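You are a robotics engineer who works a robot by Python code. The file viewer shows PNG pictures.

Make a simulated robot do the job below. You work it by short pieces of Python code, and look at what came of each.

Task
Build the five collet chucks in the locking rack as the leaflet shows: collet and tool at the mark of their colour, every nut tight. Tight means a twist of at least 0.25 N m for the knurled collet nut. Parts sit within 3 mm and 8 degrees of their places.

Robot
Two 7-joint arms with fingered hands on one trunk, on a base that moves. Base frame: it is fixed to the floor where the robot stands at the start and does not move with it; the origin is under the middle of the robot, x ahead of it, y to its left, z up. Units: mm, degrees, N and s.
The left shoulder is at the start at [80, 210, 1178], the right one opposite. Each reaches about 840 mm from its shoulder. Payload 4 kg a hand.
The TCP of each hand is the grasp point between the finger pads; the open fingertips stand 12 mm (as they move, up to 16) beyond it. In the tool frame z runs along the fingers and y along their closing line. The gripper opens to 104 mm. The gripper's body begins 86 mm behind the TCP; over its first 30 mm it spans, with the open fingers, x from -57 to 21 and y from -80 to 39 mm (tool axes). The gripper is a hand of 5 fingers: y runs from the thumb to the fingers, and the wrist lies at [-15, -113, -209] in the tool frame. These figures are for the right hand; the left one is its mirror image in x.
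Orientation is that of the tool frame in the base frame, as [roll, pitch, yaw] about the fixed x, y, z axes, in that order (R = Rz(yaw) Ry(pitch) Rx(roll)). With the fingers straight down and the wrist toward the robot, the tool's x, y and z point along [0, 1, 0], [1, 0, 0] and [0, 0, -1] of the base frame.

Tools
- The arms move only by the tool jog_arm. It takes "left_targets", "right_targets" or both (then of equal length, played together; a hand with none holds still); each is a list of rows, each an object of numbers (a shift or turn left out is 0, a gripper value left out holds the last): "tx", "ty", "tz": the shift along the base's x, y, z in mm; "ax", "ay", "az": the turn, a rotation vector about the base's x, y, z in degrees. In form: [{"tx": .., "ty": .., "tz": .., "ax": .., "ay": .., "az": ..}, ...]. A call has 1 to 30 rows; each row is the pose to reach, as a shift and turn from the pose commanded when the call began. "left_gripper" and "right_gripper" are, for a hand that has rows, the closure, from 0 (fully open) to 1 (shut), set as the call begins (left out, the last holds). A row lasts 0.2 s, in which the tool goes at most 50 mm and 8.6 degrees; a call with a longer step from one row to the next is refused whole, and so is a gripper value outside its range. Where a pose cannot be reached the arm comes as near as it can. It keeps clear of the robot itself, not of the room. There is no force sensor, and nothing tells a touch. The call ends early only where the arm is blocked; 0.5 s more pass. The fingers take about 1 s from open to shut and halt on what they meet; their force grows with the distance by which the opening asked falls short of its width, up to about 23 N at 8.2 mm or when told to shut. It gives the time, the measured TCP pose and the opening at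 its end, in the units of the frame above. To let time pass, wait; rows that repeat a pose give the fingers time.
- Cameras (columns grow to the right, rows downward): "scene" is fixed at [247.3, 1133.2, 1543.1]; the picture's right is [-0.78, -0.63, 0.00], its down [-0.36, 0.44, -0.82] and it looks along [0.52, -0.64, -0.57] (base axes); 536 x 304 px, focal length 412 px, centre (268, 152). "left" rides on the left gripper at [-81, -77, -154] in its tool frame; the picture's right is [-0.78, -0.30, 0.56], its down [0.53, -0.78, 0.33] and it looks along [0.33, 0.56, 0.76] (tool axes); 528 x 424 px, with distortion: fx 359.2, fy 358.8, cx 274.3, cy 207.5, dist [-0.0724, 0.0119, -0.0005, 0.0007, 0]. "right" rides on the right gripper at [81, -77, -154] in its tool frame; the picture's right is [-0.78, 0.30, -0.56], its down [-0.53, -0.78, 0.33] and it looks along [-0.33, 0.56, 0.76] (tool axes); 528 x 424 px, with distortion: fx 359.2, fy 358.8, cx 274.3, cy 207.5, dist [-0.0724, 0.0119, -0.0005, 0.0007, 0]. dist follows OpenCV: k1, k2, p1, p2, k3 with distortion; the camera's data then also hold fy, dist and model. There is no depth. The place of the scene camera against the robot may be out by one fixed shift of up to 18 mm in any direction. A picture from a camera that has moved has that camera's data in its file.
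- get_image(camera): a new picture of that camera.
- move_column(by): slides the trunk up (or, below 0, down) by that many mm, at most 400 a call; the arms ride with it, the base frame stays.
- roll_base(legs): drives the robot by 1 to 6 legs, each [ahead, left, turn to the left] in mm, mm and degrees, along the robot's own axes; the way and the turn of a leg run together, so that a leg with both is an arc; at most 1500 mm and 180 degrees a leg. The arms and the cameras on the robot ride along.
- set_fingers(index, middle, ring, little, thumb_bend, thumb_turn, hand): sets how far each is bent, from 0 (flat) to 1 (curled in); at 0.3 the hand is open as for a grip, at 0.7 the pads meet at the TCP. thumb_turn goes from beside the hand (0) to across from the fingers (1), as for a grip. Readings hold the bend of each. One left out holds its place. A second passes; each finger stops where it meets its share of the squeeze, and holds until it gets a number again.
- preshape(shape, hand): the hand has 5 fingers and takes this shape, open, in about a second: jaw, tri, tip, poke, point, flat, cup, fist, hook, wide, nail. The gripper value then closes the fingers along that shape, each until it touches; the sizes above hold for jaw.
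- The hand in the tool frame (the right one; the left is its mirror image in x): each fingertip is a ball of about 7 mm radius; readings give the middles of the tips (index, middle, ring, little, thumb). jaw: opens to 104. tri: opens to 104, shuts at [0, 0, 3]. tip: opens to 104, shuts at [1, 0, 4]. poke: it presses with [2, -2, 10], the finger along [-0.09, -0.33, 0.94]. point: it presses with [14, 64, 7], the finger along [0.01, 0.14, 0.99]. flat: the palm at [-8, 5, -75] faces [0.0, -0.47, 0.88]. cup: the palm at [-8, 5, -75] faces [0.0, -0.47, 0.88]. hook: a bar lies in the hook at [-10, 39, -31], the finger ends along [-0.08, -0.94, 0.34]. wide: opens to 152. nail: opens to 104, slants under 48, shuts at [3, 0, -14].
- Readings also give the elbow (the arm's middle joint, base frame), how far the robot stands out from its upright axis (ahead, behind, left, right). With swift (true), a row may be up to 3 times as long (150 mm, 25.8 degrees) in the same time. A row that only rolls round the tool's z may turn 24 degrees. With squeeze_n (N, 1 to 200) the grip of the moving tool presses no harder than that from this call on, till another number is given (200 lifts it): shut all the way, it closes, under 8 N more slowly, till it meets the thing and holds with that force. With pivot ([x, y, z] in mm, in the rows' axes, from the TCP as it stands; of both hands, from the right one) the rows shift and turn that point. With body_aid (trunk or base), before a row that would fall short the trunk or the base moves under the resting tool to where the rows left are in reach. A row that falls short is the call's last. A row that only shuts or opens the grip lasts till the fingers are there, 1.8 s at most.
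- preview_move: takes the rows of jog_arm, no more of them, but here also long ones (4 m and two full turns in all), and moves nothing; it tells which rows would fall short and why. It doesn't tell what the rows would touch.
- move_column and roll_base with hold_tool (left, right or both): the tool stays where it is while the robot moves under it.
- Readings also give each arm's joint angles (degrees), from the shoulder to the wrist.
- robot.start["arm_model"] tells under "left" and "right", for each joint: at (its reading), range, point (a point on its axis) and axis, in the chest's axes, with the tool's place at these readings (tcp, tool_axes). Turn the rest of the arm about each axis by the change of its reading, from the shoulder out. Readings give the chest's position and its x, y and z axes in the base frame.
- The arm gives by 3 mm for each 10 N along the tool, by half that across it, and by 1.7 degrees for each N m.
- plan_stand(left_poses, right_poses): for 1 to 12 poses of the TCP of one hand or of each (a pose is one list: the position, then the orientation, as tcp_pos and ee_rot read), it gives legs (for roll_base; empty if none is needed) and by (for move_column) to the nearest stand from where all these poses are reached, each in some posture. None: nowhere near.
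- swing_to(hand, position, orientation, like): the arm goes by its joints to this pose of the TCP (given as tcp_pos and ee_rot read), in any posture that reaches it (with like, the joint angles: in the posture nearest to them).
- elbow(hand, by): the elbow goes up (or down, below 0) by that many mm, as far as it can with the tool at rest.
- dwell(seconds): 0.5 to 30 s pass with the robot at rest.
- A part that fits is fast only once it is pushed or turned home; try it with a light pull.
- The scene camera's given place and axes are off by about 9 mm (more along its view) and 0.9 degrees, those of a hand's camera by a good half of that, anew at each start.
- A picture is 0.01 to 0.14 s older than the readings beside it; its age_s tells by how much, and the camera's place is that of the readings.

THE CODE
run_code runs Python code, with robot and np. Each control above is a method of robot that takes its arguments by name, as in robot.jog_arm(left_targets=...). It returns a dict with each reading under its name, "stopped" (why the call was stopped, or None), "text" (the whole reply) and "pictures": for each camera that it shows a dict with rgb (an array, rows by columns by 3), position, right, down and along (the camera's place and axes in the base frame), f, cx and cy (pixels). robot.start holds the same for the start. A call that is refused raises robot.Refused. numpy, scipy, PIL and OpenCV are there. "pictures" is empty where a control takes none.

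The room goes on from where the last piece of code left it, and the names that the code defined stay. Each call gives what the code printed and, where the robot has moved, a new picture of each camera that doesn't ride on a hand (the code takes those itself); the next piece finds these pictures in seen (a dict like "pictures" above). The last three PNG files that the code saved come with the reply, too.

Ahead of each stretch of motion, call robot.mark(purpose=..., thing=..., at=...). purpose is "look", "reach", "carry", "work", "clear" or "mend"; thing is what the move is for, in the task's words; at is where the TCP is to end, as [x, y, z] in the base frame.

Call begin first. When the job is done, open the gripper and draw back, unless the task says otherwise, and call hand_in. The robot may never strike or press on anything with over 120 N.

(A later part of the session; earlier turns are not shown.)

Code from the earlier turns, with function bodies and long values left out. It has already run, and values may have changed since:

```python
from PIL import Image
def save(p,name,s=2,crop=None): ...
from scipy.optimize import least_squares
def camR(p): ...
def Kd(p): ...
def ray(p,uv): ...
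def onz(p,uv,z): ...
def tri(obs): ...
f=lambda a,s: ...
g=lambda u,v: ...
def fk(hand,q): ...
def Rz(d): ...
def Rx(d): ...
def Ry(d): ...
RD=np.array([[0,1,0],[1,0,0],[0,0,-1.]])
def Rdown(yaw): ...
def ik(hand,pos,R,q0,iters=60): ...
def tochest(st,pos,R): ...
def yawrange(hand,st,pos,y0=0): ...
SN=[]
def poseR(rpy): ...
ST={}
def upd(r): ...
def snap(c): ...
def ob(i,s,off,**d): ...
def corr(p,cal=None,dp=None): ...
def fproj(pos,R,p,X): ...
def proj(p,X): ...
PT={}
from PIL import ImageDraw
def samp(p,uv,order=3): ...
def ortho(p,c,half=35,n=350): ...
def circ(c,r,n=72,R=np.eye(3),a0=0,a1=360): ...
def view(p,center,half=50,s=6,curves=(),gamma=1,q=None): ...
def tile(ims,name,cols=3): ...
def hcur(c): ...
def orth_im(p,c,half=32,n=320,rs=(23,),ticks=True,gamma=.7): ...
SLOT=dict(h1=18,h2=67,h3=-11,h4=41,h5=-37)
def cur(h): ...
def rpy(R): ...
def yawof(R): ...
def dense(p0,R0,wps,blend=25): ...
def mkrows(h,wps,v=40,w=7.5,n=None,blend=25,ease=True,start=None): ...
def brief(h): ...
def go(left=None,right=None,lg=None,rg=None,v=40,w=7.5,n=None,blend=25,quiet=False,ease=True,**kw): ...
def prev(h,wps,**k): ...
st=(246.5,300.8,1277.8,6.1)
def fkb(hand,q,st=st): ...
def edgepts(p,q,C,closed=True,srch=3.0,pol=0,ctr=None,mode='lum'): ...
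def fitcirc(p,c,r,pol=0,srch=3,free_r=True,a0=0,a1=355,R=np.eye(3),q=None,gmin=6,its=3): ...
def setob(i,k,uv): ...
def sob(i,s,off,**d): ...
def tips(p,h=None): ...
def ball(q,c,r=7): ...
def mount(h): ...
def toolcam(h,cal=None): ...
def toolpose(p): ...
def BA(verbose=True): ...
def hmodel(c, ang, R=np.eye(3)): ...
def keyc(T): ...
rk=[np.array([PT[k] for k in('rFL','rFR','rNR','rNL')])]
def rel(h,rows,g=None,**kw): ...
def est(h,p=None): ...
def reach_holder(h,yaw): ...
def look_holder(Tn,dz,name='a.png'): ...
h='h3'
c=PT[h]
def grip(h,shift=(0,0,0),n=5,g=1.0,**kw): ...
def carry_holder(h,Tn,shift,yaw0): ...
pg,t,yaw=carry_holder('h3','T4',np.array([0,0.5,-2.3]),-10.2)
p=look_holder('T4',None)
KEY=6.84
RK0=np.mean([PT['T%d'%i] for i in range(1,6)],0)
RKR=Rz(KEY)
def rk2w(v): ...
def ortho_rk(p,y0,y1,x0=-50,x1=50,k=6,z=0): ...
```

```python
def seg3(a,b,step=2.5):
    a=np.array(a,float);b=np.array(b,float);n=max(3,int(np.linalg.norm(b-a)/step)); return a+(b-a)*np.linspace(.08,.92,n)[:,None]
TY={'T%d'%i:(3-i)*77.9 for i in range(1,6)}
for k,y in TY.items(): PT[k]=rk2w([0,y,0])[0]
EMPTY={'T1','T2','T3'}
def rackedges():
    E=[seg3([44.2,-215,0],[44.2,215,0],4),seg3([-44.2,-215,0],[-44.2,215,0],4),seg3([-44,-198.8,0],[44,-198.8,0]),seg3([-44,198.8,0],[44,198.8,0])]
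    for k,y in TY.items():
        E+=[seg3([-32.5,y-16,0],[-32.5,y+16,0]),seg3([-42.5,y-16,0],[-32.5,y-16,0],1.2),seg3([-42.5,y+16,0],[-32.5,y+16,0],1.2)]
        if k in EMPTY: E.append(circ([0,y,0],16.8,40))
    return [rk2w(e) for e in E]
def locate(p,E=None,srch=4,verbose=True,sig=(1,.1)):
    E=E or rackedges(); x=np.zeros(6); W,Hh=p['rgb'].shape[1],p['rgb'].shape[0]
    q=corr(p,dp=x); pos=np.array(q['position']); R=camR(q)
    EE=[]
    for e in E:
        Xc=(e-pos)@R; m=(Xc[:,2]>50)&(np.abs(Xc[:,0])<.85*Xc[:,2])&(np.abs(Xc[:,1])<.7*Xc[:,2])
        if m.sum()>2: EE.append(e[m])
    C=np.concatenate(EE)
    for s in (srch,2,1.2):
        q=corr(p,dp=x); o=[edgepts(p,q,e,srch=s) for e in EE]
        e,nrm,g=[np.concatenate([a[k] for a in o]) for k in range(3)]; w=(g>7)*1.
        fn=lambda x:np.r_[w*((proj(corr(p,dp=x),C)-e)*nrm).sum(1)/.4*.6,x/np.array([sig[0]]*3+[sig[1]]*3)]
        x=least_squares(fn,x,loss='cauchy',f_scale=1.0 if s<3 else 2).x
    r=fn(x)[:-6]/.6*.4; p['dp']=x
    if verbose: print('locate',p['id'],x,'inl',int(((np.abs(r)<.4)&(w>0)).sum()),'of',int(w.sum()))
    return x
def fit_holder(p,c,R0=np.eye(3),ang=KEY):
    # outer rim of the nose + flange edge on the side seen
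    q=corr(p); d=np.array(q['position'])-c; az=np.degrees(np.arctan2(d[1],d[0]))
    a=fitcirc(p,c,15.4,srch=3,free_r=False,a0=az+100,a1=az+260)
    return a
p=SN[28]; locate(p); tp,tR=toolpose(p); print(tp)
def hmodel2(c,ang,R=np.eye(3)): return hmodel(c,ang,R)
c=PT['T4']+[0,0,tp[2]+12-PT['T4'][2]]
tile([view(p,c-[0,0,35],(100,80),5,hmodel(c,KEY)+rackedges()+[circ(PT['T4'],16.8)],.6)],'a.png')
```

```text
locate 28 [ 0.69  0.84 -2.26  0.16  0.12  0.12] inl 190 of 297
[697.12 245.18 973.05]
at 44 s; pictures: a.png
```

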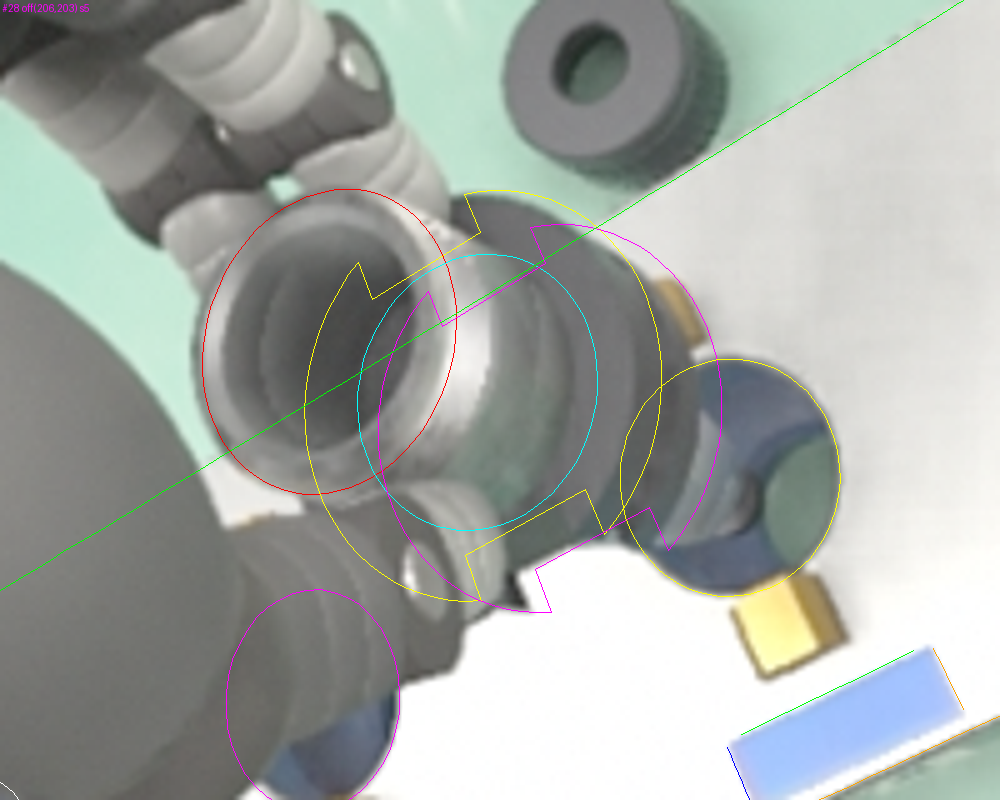

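```python
def lower(h,d,dz,rv=(0,0,0),steps=(.15,.4,.62,.78,.88,.95,1.0),g=None,**kw):
    rows=[]
    for k,s in enumerate(steps):
        a=min(1,(k+1)/2); rows.append((d[0]*a,d[1]*a,dz*s,*(np.array(rv)*a)))
    return rel(h,rows,g=g,**kw)
robot.mark(purpose='carry',thing='holder',at=[696.4,242.9,919])
lower('left',(-.6,-1.8),-55,(-1.3,0,0))
def look_seat(Tn,dz=47.3,name='a.png'):
    p=snap('left'); locate(p); print(toolpose(p)[0])
    c=PT[Tn]+[0,0,dz]
    tile([view(p,c-[0,0,28],(90,70),4,hmodel(c,KEY)+rk,.6)],name); return p
p=look_seat('T4')
```

```text
left [696.4 241.8 920.1] yaw 6.5 z [-0.001, -0.019, -1.0] open 18.9 q [-80.0, 32.0, 44.0, 86.0, -42.0, -77.0, 33.0]
locate 30 [ 1.57  0.67 -2.48  0.23  0.25  0.25] inl 152 of 219
[696.96 242.47 917.83]
at 46 s; pictures: scene, a.png
```

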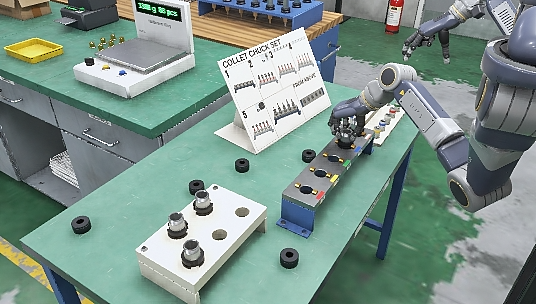

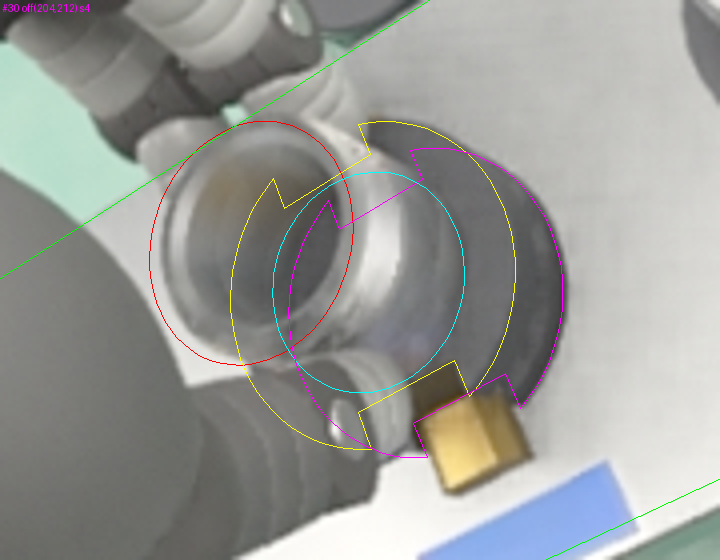

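```python
def release(h,g,thing):
    robot.mark(purpose='clear',thing=thing,at=cur(h)[0].tolist()); rel(h,[(0,0,0)],g=g)
release('left',.45,'holder'); p=look_seat('T4',name='b.png')
p=reach_holder('h5',-15)
```

```text
left [696.1 241.9 920.5] yaw 6.5 z [-0.001, -0.019, -1.0] open 57.2 q [-80.0, 32.0, 44.0, 86.0, -42.0, -77.0, 33.0]
locate 31 [ 2.28  0.91 -2.02  0.15  0.49  0.25] inl 146 of 207
[696.73 242.65 918.35]
left [722.2 796.4 913.1] yaw -14.7 z [-0.0, -0.002, -1.0] open 57.1 q [12.0, 46.0, 52.0, 67.0, 1.0, -91.0, -78.0]
[722.43 795.05 912.47] want [721.01 796.12 912.5 ]
at 52 s; pictures: scene, b.png, a.png
```

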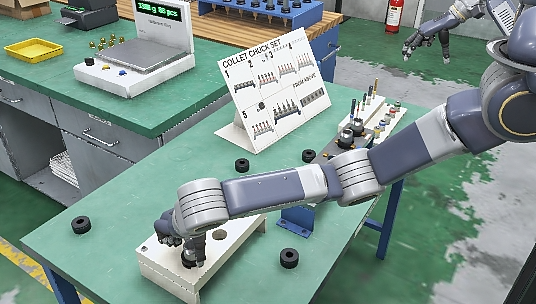

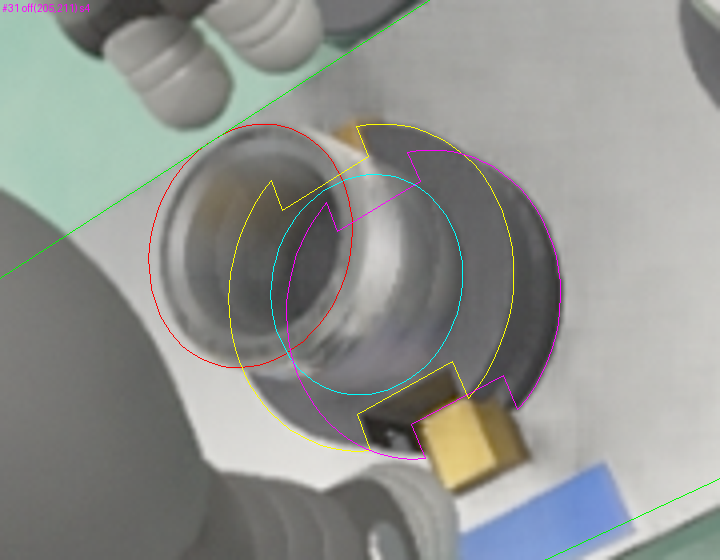

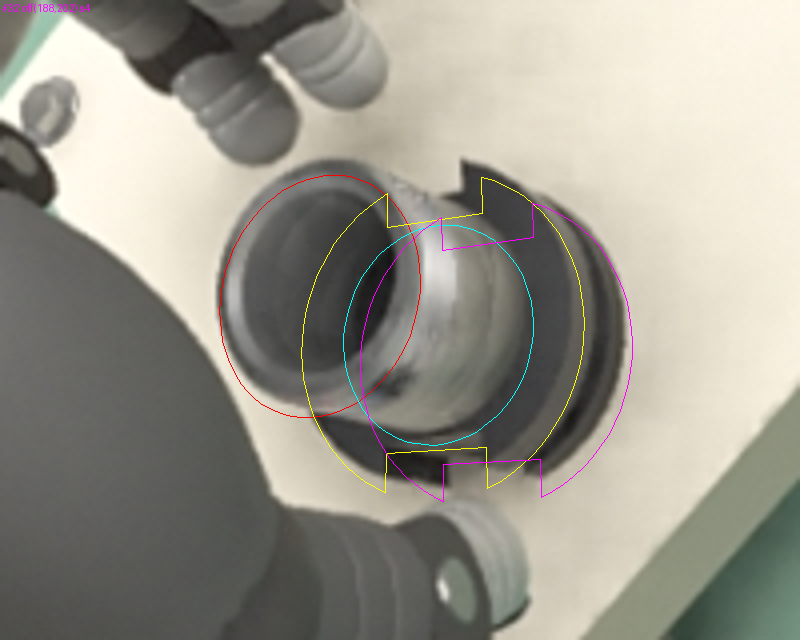

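```python
SLOT['h5']=-33.5
def look_holder(Tn,name='a.png'):
    p=snap('left'); locate(p); tp,tR=toolpose(p); print('cam tcp',tp,'rel',tp-PT[Tn])
    c=PT[Tn]+[0,0,tp[2]+13-PT[Tn][2]]
    tile([view(p,c-[0,0,35],(100,80),4,hmodel(c,KEY)+rk+[circ(PT[Tn],16.8)],.6)],name)
    q=corr(p); f=c-[0,0,45]; print('px per mm x,y',(proj(q,f+[1,0,0])-proj(q,f))*4,(proj(q,f+[0,1,0])-proj(q,f))*4)
    return p
EMPTY={'T1','T2'}
pg,t,yaw=carry_holder('h5','T3',np.array([0,0,0]),0)
p=look_holder('T3')
```

```text
left [722.1 796.3 913.1] yaw -14.7 z [-0.001, -0.003, -1.0] open 21.9 q [12.0, 46.0, 52.0, 68.0, 1.0, -91.0, -78.0]
tips [[-9.1, 18.0, 4.1], [8.9, 17.0, 4.1], [24.9, -7.5, -56.7], [35.4, -7.6, -63.3], [0.1, -21.0, 3.1]]
left [684.6 321.6 973. ] yaw 25.4 z [-0.001, 0.003, -1.0] open 18.3 q [-77.0, 32.0, 42.0, 97.0, -50.0, -92.0, 39.0]
[[-9.1, 18.0, 4.1], [8.6, 15.9, 4.6], [25.3, -4.0, -65.4], [37.4, -4.5, -70.1], [0.2, -20.5, 3.9]] want [686.63 319.79 883.46]
locate 34 [ 0.21 -0.16 -1.32 -0.03  0.05  0.11] inl 178 of 240
cam tcp [686.5  321.5  971.47] rel [-0.29  2.74 88.01]
px per mm x,y [[ 0.17 -6.74]] [[-5.92  0.27]]
at 58 s; pictures: scene, a.png
```

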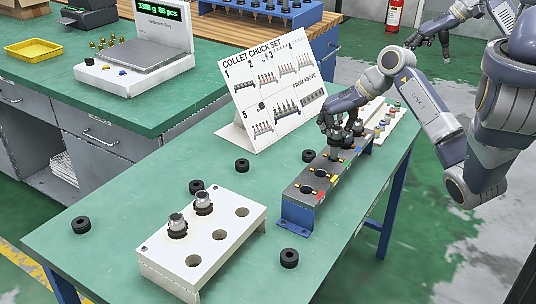

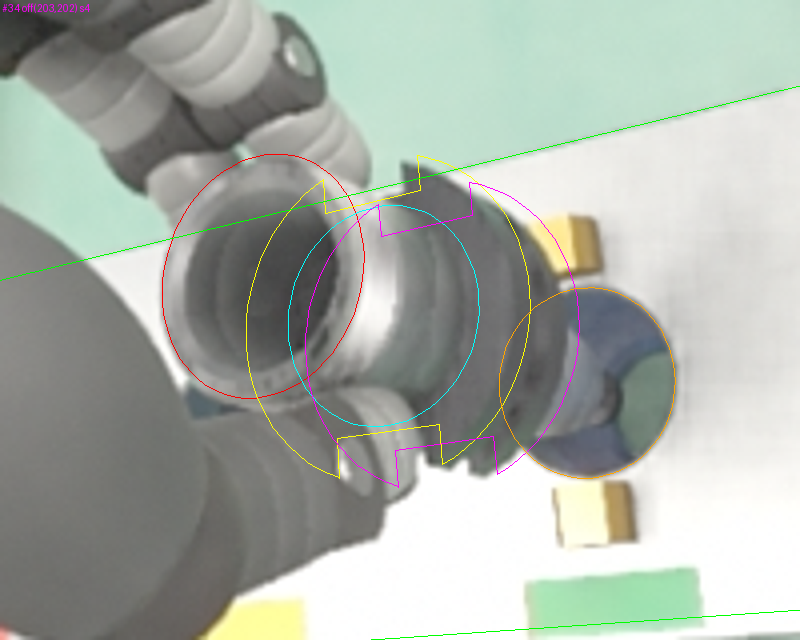

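```python
robot.mark(purpose='carry',thing='holder',at=[686.7,319.7,919])
lower('left',(.3,-1.9),-53.5,-1.7*np.array([np.cos(.44),np.sin(.44),0]))
p=look_seat('T3')
```

```text
left [686.5 317.9 918.9] yaw 25.4 z [0.01, -0.02, -1.0] open 18.3 q [-78.0, 26.0, 43.0, 93.0, -46.0, -85.0, 47.0]
locate 35 [ 0.77  1.29 -0.67 -0.01  0.03  0.12] inl 143 of 194
[686.83 318.32 918.24]
at 60 s; pictures: scene, a.png
```

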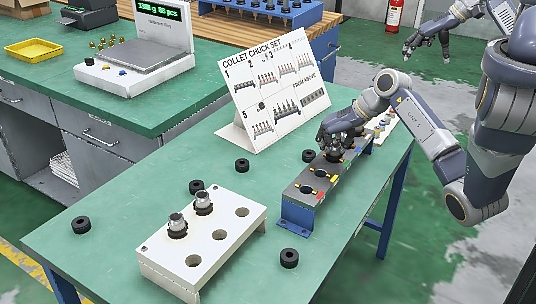

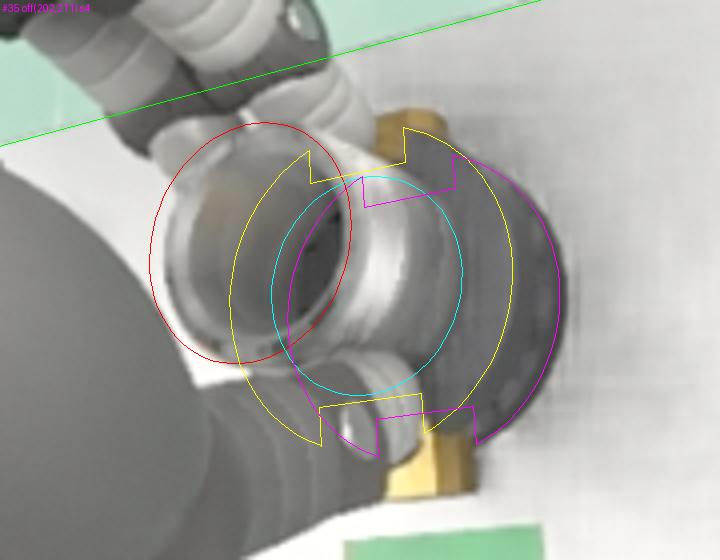

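```python
release('left',.45,'holder'); p=look_seat('T3',name='b.png')
p=reach_holder('h2',45)
```

```text
left [687.2 318.7 918.8] yaw 25.3 z [0.012, -0.025, -1.0] open 59.0 q [-78.0, 26.0, 43.0, 93.0, -45.0, -85.0, 47.0]
locate 36 [ 0.68  1.21 -0.87 -0.01  0.02  0.13] inl 108 of 169
[687.11 318.07 917.42]
left [812.1 679.1 913.8] yaw 45.1 z [0.0, 0.0, -1.0] open 59.2 q [-24.0, 43.0, 52.0, 74.0, -41.0, -65.0, 13.0]
[812.69 678.58 913.05] want [815.01 679.23 912.5 ]
at 65 s; pictures: scene, b.png, a.png
```

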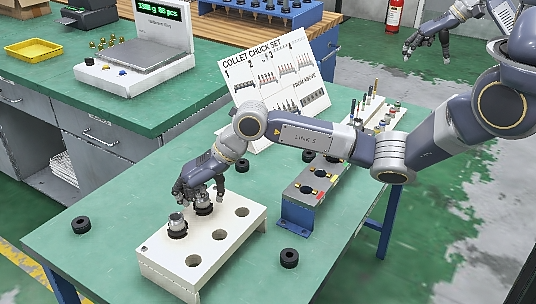

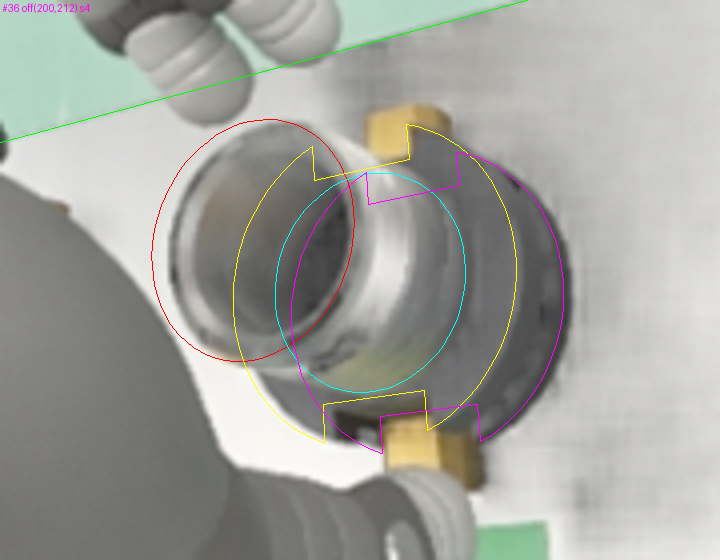

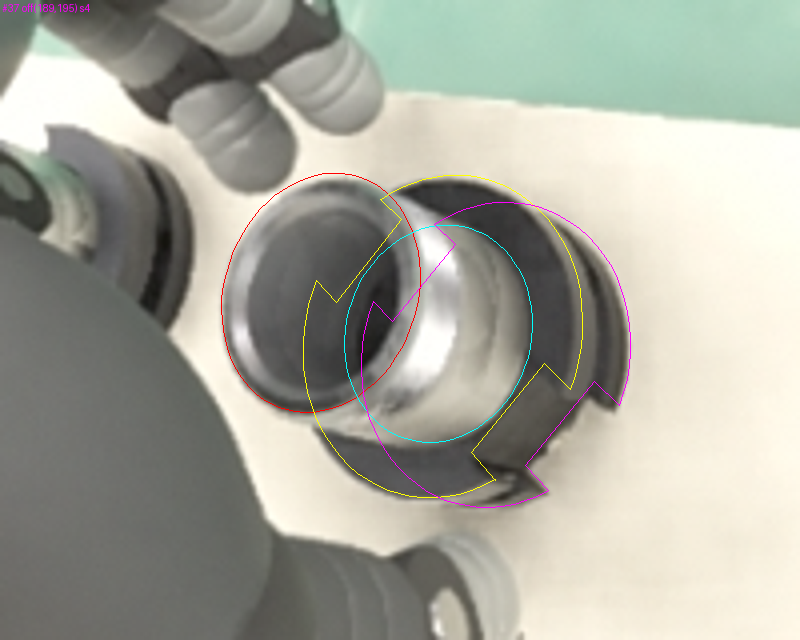

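```python
EMPTY={'T1'}
SLOT['h2']=67.5
pg,t,yaw=carry_holder('h2','T2',np.array([2.3,0.3,-.9]),0)
p=look_holder('T2')
```

```text
left [813.9 679.1 914. ] yaw 45.1 z [0.0, 0.0, -1.0] open 22.3 q [-23.0, 43.0, 52.0, 73.0, -41.0, -65.0, 14.0]
tips [[-8.2, 17.0, 4.6], [8.8, 18.0, 3.6], [26.0, -7.0, -54.7], [36.0, -8.9, -61.9], [0.3, -22.9, 3.6]]
left [679.7 395.3 973.8] yaw -15.4 z [-0.006, -0.0, -1.0] open 18.7 q [-63.0, 21.0, 49.0, 113.0, -9.0, -90.0, -14.0]
[[-8.9, 17.5, 4.1], [9.4, 16.2, 3.7], [25.5, -5.0, -65.8], [37.1, -6.5, -69.9], [1.3, -21.0, 2.6]] want [678.08 396.99 883.46]
locate 39 [ 2.92  0.43 -0.18  0.    1.02  0.09] inl 219 of 264
cam tcp [680.66 396.28 971.75] rel [ 3.14  0.17 88.29]
px per mm x,y [[-3.78 -4.99]] [[-4.62  4.58]]
at 69 s; pictures: scene, a.png
```

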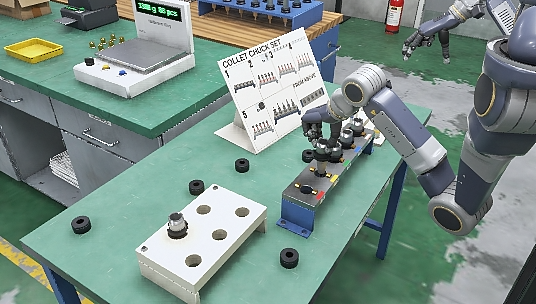

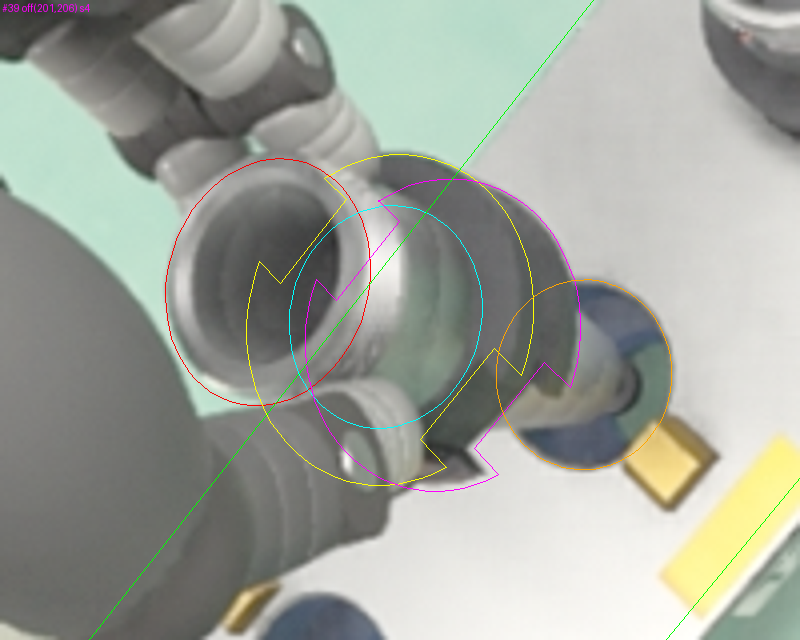

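```python
def rob(r,s): return np.sign(r)*np.sqrt(np.log1p((r/s)**2))
def locate(p,E=None,srch=4,verbose=True,sig=(1,.13)):
    E=E or rackedges(); x=np.zeros(6)
    q=corr(p,dp=x); pos=np.array(q['position']); R=camR(q)
    EE=[]
    for e in E:
        Xc=(e-pos)@R; m=(Xc[:,2]>50)&(np.abs(Xc[:,0])<.85*Xc[:,2])&(np.abs(Xc[:,1])<.7*Xc[:,2])
        if m.sum()>2: EE.append(e[m])
    C=np.concatenate(EE)
    for s in (srch,2,1.2):
        q=corr(p,dp=x); o=[edgepts(p,q,e,srch=s) for e in EE]
        e,nrm,g=[np.concatenate([a[k] for a in o]) for k in range(3)]; w=(g>7)*1.
        raw=lambda x:((proj(corr(p,dp=x),C)-e)*nrm).sum(1)
        fn=lambda x:np.r_[w*rob(raw(x),.5 if s<3 else 1.2)*.6,x/np.array([sig[0]]*3+[sig[1]]*3)]
        x=least_squares(fn,x+1e-4).x
    r=raw(x); p['dp']=x
    if verbose: print('locate',p['id'],x,'inl',int(((np.abs(r)<.4)&(w>0)).sum()),'of',int(w.sum()))
    return x
locate(SN[39]); print(toolpose(SN[39])[0]-PT['T2'])
robot.mark(purpose='carry',thing='holder',at=[678.5,396,919])
lower('left',(-1.6,-0.1),-54,(-.5,0,0))
p=look_seat('T2')
```

```text
locate 39 [-0.37  0.23 -1.47  0.08  0.25  0.01] inl 186 of 266
[ 2.07  0.05 88.33]
left [678.  396.1 920. ] yaw -15.3 z [0.002, -0.008, -1.0] open 18.7 q [-66.0, 11.0, 50.0, 109.0, -3.0, -79.0, -8.0]
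locate 40 [-0.27  0.27 -1.5  -0.01  0.22  0.04] inl 164 of 211
[678.32 396.5  919.14]
at 71 s; pictures: scene, a.png
```

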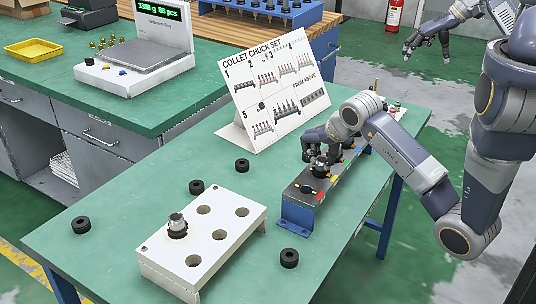

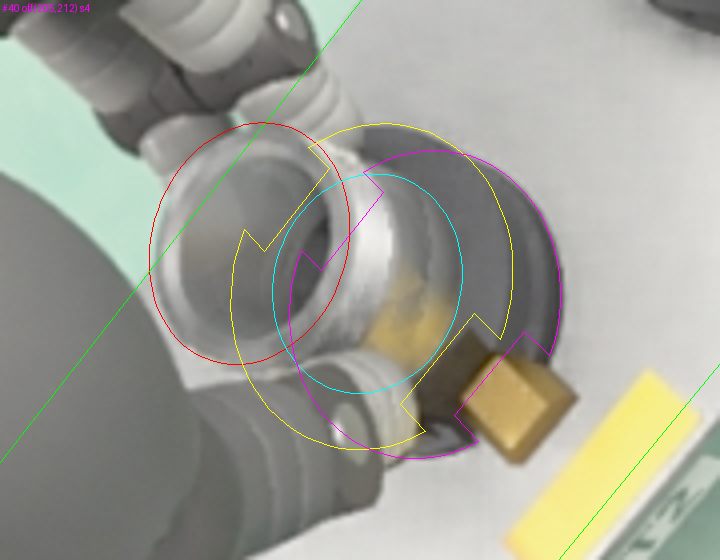

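```python
release('left',.45,'holder'); p=look_seat('T2',name='b.png')
p=reach_holder('h4',30)
```

```text
left [677.9 397.2 921. ] yaw -15.3 z [0.002, -0.008, -1.0] open 58.5 q [-66.0, 11.0, 50.0, 109.0, -3.0, -79.0, -8.0]
locate 41 [ 0.32  0.69 -0.2   0.12  0.23  0.08] inl 167 of 219
[678.13 397.39 918.59]
left [805.4 762.4 910.9] yaw 29.4 z [0.002, -0.007, -1.0] open 58.6 q [-8.0, 47.0, 55.0, 69.0, -24.0, -63.0, -21.0]
[807.15 762.46 911.2 ] want [805.42 763.45 912.5 ]
at 76 s; pictures: scene, b.png, a.png
```

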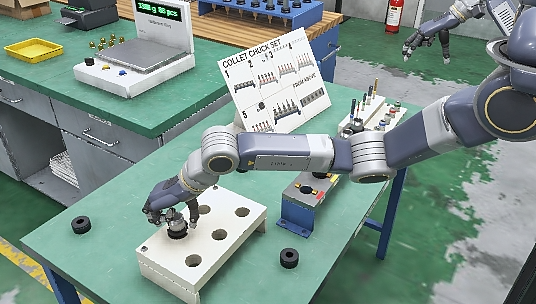

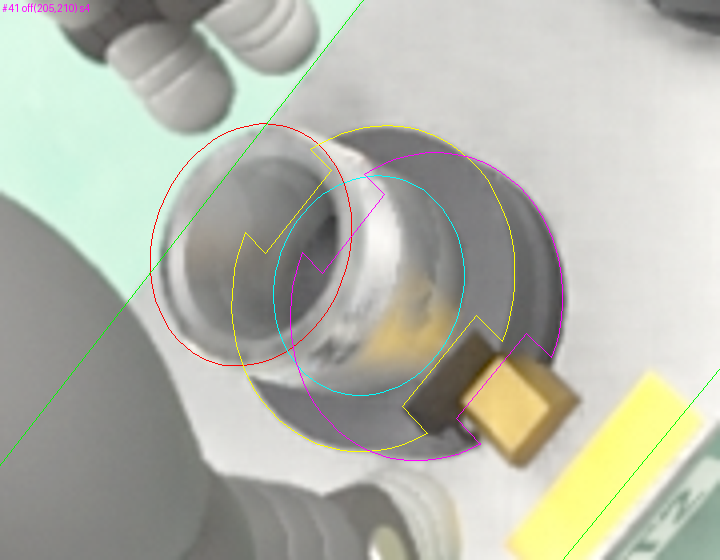

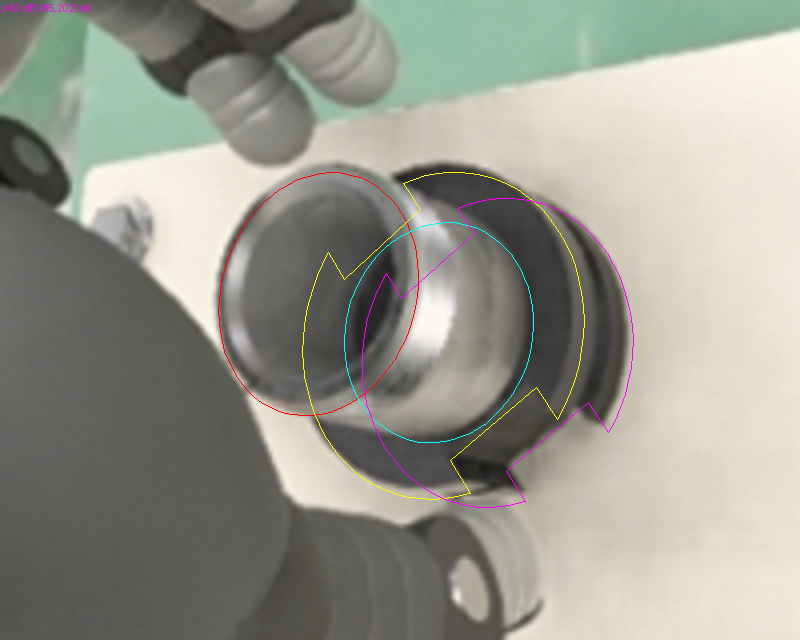

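```python
EMPTY=set()
SLOT['h4']=42
pg,t,yaw=carry_holder('h4','T1',np.array([-.4,0.8,1.4]),0)
p=look_holder('T1')
```

```text
left [804.9 762.5 912.7] yaw 29.4 z [0.003, -0.005, -1.0] open 24.2 q [-8.0, 47.0, 55.0, 69.0, -24.0, -63.0, -22.0]
tips [[-10.0, 15.4, 5.1], [7.5, 15.1, 4.1], [25.5, -6.6, -55.1], [35.8, -7.9, -62.4], [-0.4, -24.7, 2.9]]
left [670.  475.5 975.7] yaw -5.2 z [0.0, 0.005, -1.0] open 18.0 q [-60.0, 18.0, 58.0, 119.0, -8.0, -91.0, -16.0]
[[-10.6, 15.5, 4.3], [8.6, 14.1, 4.3], [25.2, -3.2, -66.2], [36.8, -4.4, -70.8], [0.1, -21.0, 2.7]] want [668.64 474.42 883.46]
locate 44 [ 0.72 -0.38 -2.09 -0.05  0.04  0.01] inl 131 of 172
cam tcp [670.06 475.72 974.41] rel [ 1.82  2.27 90.95]
px per mm x,y [[-2.88 -5.67]] [[-5.2   3.67]]
at 80 s; pictures: scene, a.png
```

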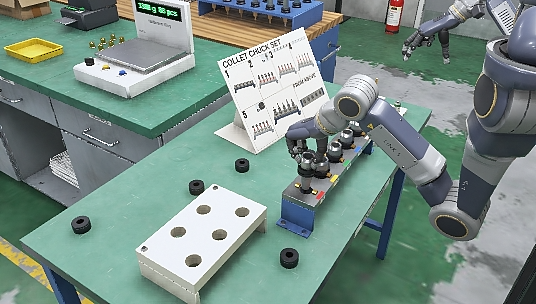

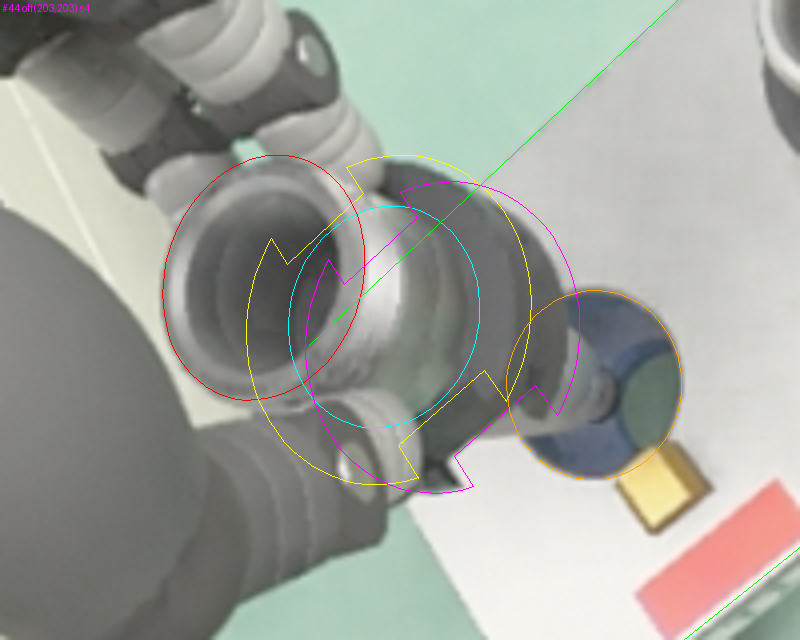

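```python
robot.mark(purpose='carry',thing='holder',at=[669,474.4,919])
lower('left',(-1.0,-1.0),-55.5,(-1.3,0.3,0))
p=look_seat('T1')
```

```text
left [667.6 474.5 919.7] yaw -5.3 z [-0.007, -0.015, -1.0] open 18.2 q [-65.0, 5.0, 60.0, 114.0, 0.0, -80.0, -6.0]
locate 45 [ 1.22  0.23 -0.9   0.01  0.11  0.1 ] inl 107 of 168
[668.87 474.43 917.71]
at 82 s; pictures: scene, a.png
```

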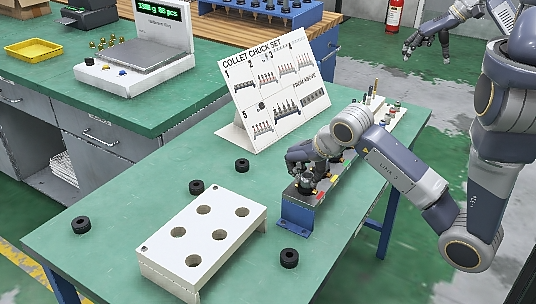

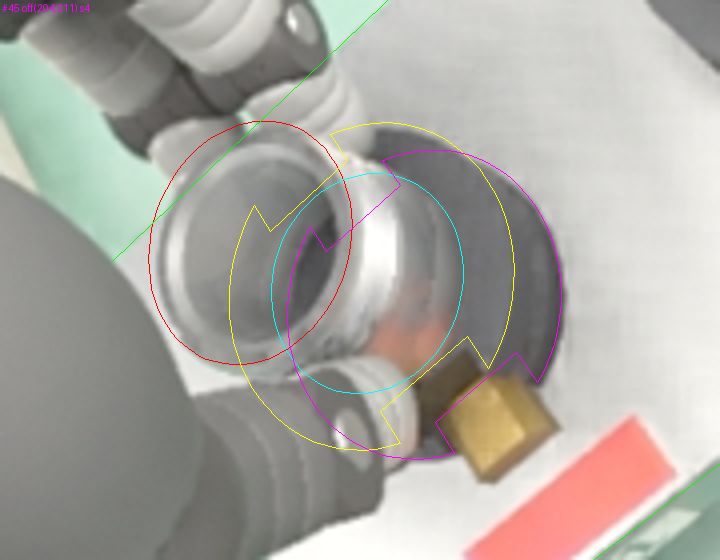

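```python
release('left',.45,'holder'); p=look_seat('T1',name='b.png')
tcL=toolcam('left')
def camat(h,pos,R):
    tc=toolcam(h); q=dict(tc); Rc=R@camR(tc); q.update(position=np.array(pos)+R@np.array(tc['position']),right=Rc[:,0],down=Rc[:,1],along=Rc[:,2]); return q
tg=np.array([PT[k]+[0,0,z] for k in('T1','T5') for z in (0,50,140)])
ql=np.array(ST['left_joint angles'])
for yaw in (-60,-75,-90):
  for pit in (0,15,25):
    R=Rz(yaw)@Ry(-pit)@RD
    C=np.array([590,660,1110.]); pos=C-R@np.array(tcL['position'])
    qq,ok=ik('left',*tochest(st,pos,R),[20,20,30,100,30,-80,-100],100)
    print(yaw,pit,pos,ok,qq.round(),proj(camat('left',pos,R),tg).round().astype(int).tolist())
```

```text
left [668.3 475.3 919.2] yaw -5.3 z [-0.007, -0.015, -1.0] open 56.3 q [-65.0, 6.0, 60.0, 114.0, 0.0, -80.0, -7.0]
locate 46 [ 1.12  0.23 -0.86 -0.02  0.12  0.08] inl 124 of 175
[668.28 474.52 917.9 ]
-60 0 [698.94 634.35 953.04] True [  19.   35.   10.   80.   34. -113.  -80.] [[385, 86], [361, 43], [291, -79], [357, -121], [338, -166], [294, -275]]
-60 15 [717.94 601.43 978.23] True [  13.   35.   23.   79.   43. -113.  -80.] [[444, 170], [420, 127], [356, 19], [419, -16], [402, -52], [366, -128]]
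-60 25 [ 728.51  583.12 1000.15] True [  10.   35.   28.   78.   50. -113.  -79.] [[485, 228], [459, 184], [396, 77], [458, 46], [442, 13], [408, -55]]
-75 0 [688.59 607.03 953.04] True [  32.   36.  -14.   78.   50. -113.  -81.] [[330, 127], [299, 92], [213, -3], [265, -46], [241, -80], [187, -157]]
-75 15 [698.42 570.31 978.23] True [  29.   35.   -8.   77.   61. -112.  -80.] [[385, 207], [355, 171], [280, 82], [331, 46], [311, 17], [269, -42]]
-75 25 [ 703.9   549.89 1000.15] True [  26.   35.   -1.   75.   68. -113.  -79.] [[422, 263], [391, 225], [319, 134], [370, 102], [351, 75], [313, 20]]
-90 0 [671.52 583.31 953.04] True [  41.   40.  -35.   78.   63. -113.  -85.] [[287, 175], [250, 147], [152, 74], [194, 29], [167, 2], [105, -56]]
-90 15 [671.52 545.3  978.23] True [  40.   39.  -31.   76.   76. -112.  -83.] [[337, 251], [303, 221], [218, 146], [260, 108], [238, 84], [191, 35]]
-90 25 [ 671.52  524.16 1000.15] True [  38.   38.  -28.   74.   84. -113.  -81.] [[370, 307], [336, 273], [254, 193], [298, 159], [278, 135], [237, 88]]
at 84 s; pictures: scene, b.png
```

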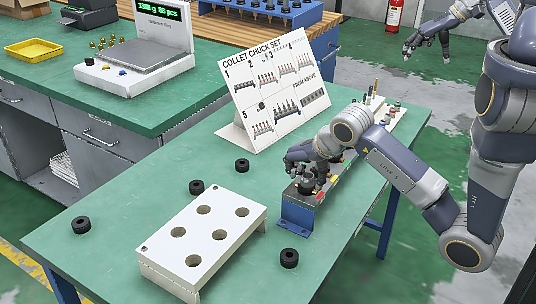

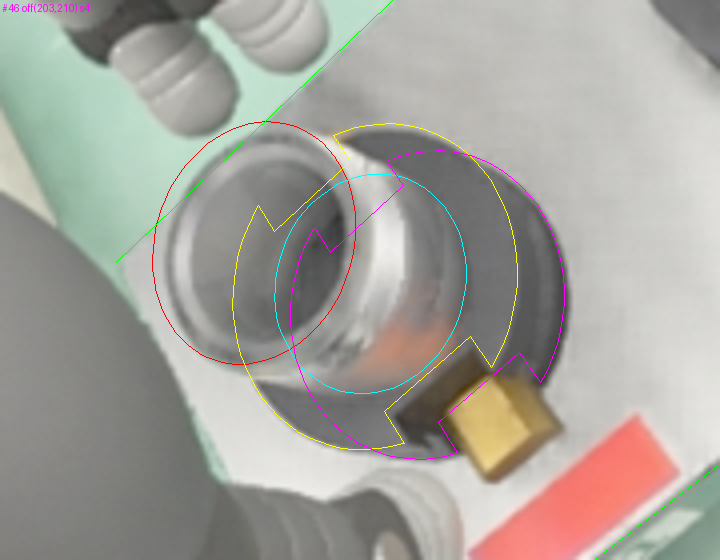

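```python
CN=['cY','cB','cW','cR','cG']
for k in CN+['bB','bR','bG','bW','bY','uB','uR','uG','uW','uY','cbNL','cbNR','tbFL','lfR']: print(k,PT[k])
def ccur(c): return [circ(c,11),circ(c-[0,0,4],12.5),circ(c-[0,0,9],12.5),circ(c-[0,0,28],10.5)]
tile([view(SN[8],PT['cY']-[0,0,12],26,9,ccur(PT['cY'])),view(SN[8],PT['cG']-[0,0,12],26,9,ccur(PT['cG'])),view(SN[13],PT['cY']-[0,0,12],26,9,ccur(PT['cY'])),
      view(SN[8],PT['cY']-[0,0,12],26,9),view(SN[8],PT['cG']-[0,0,12],26,9),view(SN[0],PT['cR']-[0,0,12],26,9,ccur(PT['cG']))],'a.png')
```

```text
cY [696.14  32.08 842.59]
cB [702.66 -18.74 842.56]
cW [709.24 -71.04 842.57]
cR [ 714.4  -122.98  842.57]
cG [ 720.16 -174.42  842.58]
bB [786.52  42.57 830.41]
bR [792.32  -8.97 830.41]
bG [798.78 -60.97 830.44]
bW [ 804.54 -113.15  830.43]
bY [ 810.68 -164.67  830.44]
uB [785.34  42.64 918.7 ]
uR [791.81  -9.11 890.83]
uG [797.44 -60.67 896.3 ]
uW [ 803.88 -111.73  902.9 ]
uY [ 809.67 -163.53  914.02]
cbNL [662.88  64.   804.6 ]
cbNR [ 694.69 -213.51  809.28]
tbFL [810.29  81.35 830.44]
lfR [927.33 -69.43 804.43]
at 84 s; pictures: a.png
```

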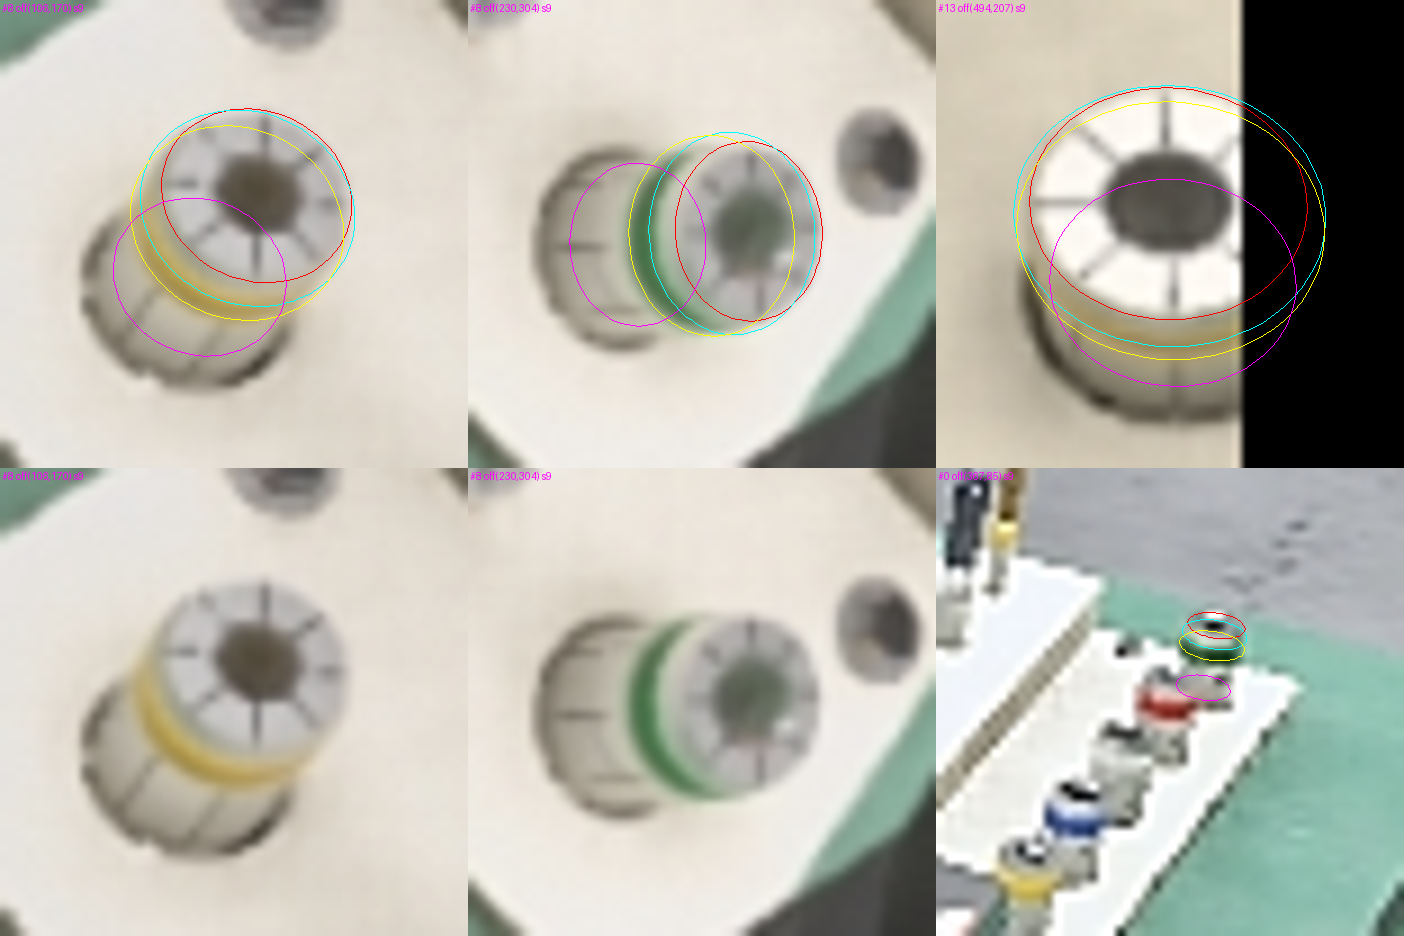

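```python
RL=Rz(-65)@Ry(-25)@RD; C=np.array([585,715,1100.]); PL=C-RL@np.array(tcL['position'])
print(PL,proj(camat('left',PL,RL),tg).round().astype(int).tolist(),ik('left',*tochest(st,PL,RL),[20,20,30,100,30,-80,-100],100))
p0=cur('left')[0]; c=PT['cY']
WL=[([p0[0],p0[1],975],None),(PL,RL)]
WR=[([c[0]-5,c[1],910],5),([c[0],c[1],872],5)]
print(robot.preview_move(left_targets=mkrows('left',WL))['text']); print(robot.preview_move(right_targets=mkrows('right',WR))['text'])
```

```text
[716.29 626.34 990.15] [[450, 182], [424, 140], [365, 44], [421, 43], [404, 13], [371, -46]] (array([  28.68,   38.24,    8.57,   67.77,   60.27, -112.99,  -83.73]), True)
every row is in reach
left fingertips at the last pose, as now bent (base frame): [[722.0, 591.0, 1002.0], [738.0, 599.0, 1002.0], [727.0, 663.0, 1039.0], [735.0, 673.0, 1043.0], [703.0, 655.0, 972.0]]
every row is in reach
right fingertips at the last pose, as now bent (base frame): [[753.0, 47.0, 868.0], [756.0, 30.0, 867.0], [691.0, 8.0, 926.0], [691.0, -4.0, 932.0], [636.0, 29.0, 870.0]]
at 84 s; pictures: scene
```

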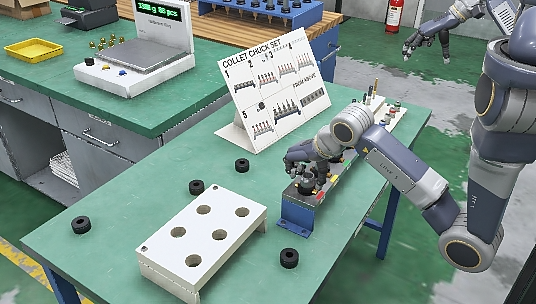

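```python
RL=Rz(-72)@Ry(-28)@RD; C=np.array([590,715,1100.]); PL=C-RL@np.array(tcL['position'])
WL=[([p0[0],p0[1],975],None),(PL,RL)]
t=robot.preview_move(left_targets=mkrows('left',WL))['text']; print(PL,t[:100]); assert 'every row' in t
robot.mark(purpose='reach',thing='yellow collet',at=[c[0],c[1],841])
go(left=WL,right=WR,rg=0.55,v=40)
pl=snap('left'); pr=snap('right'); locate(pl); print(toolpose(pr)[0],ST['right_fingertips'])
save(pl,'left.png'); save(pr,'right.png')
```

```text
[711.22 605.71 997.41] every row is in reach
left fingertips at the last pose, as now bent (base frame): [[713.0, 570.0, 10
left [711.3 606.3 997. ] yaw -72.2 z [0.14, -0.443, -0.885] open 56.3 q [30.0, 39.0, 4.0, 66.0, 66.0, -116.0, -85.0]
right [693.7  33.5 872.1] yaw 5.0 z [-0.002, 0.002, -1.0] open 46.6 q [89.0, -4.0, -59.0, 108.0, 14.0, -74.0, -30.0]
locate 47 [-1.53 -0.71 -2.33  0.16  0.09  0.18] inl 253 of 394
[694.82  32.94 871.2 ] [[9.0, 30.4, 3.7], [-9.5, 29.8, 3.3], [-25.5, -7.1, -55.1], [-35.5, -7.6, -60.7], [-0.1, -32.0, 3.8]]
at 87 s; pictures: scene, left.png, right.png
```

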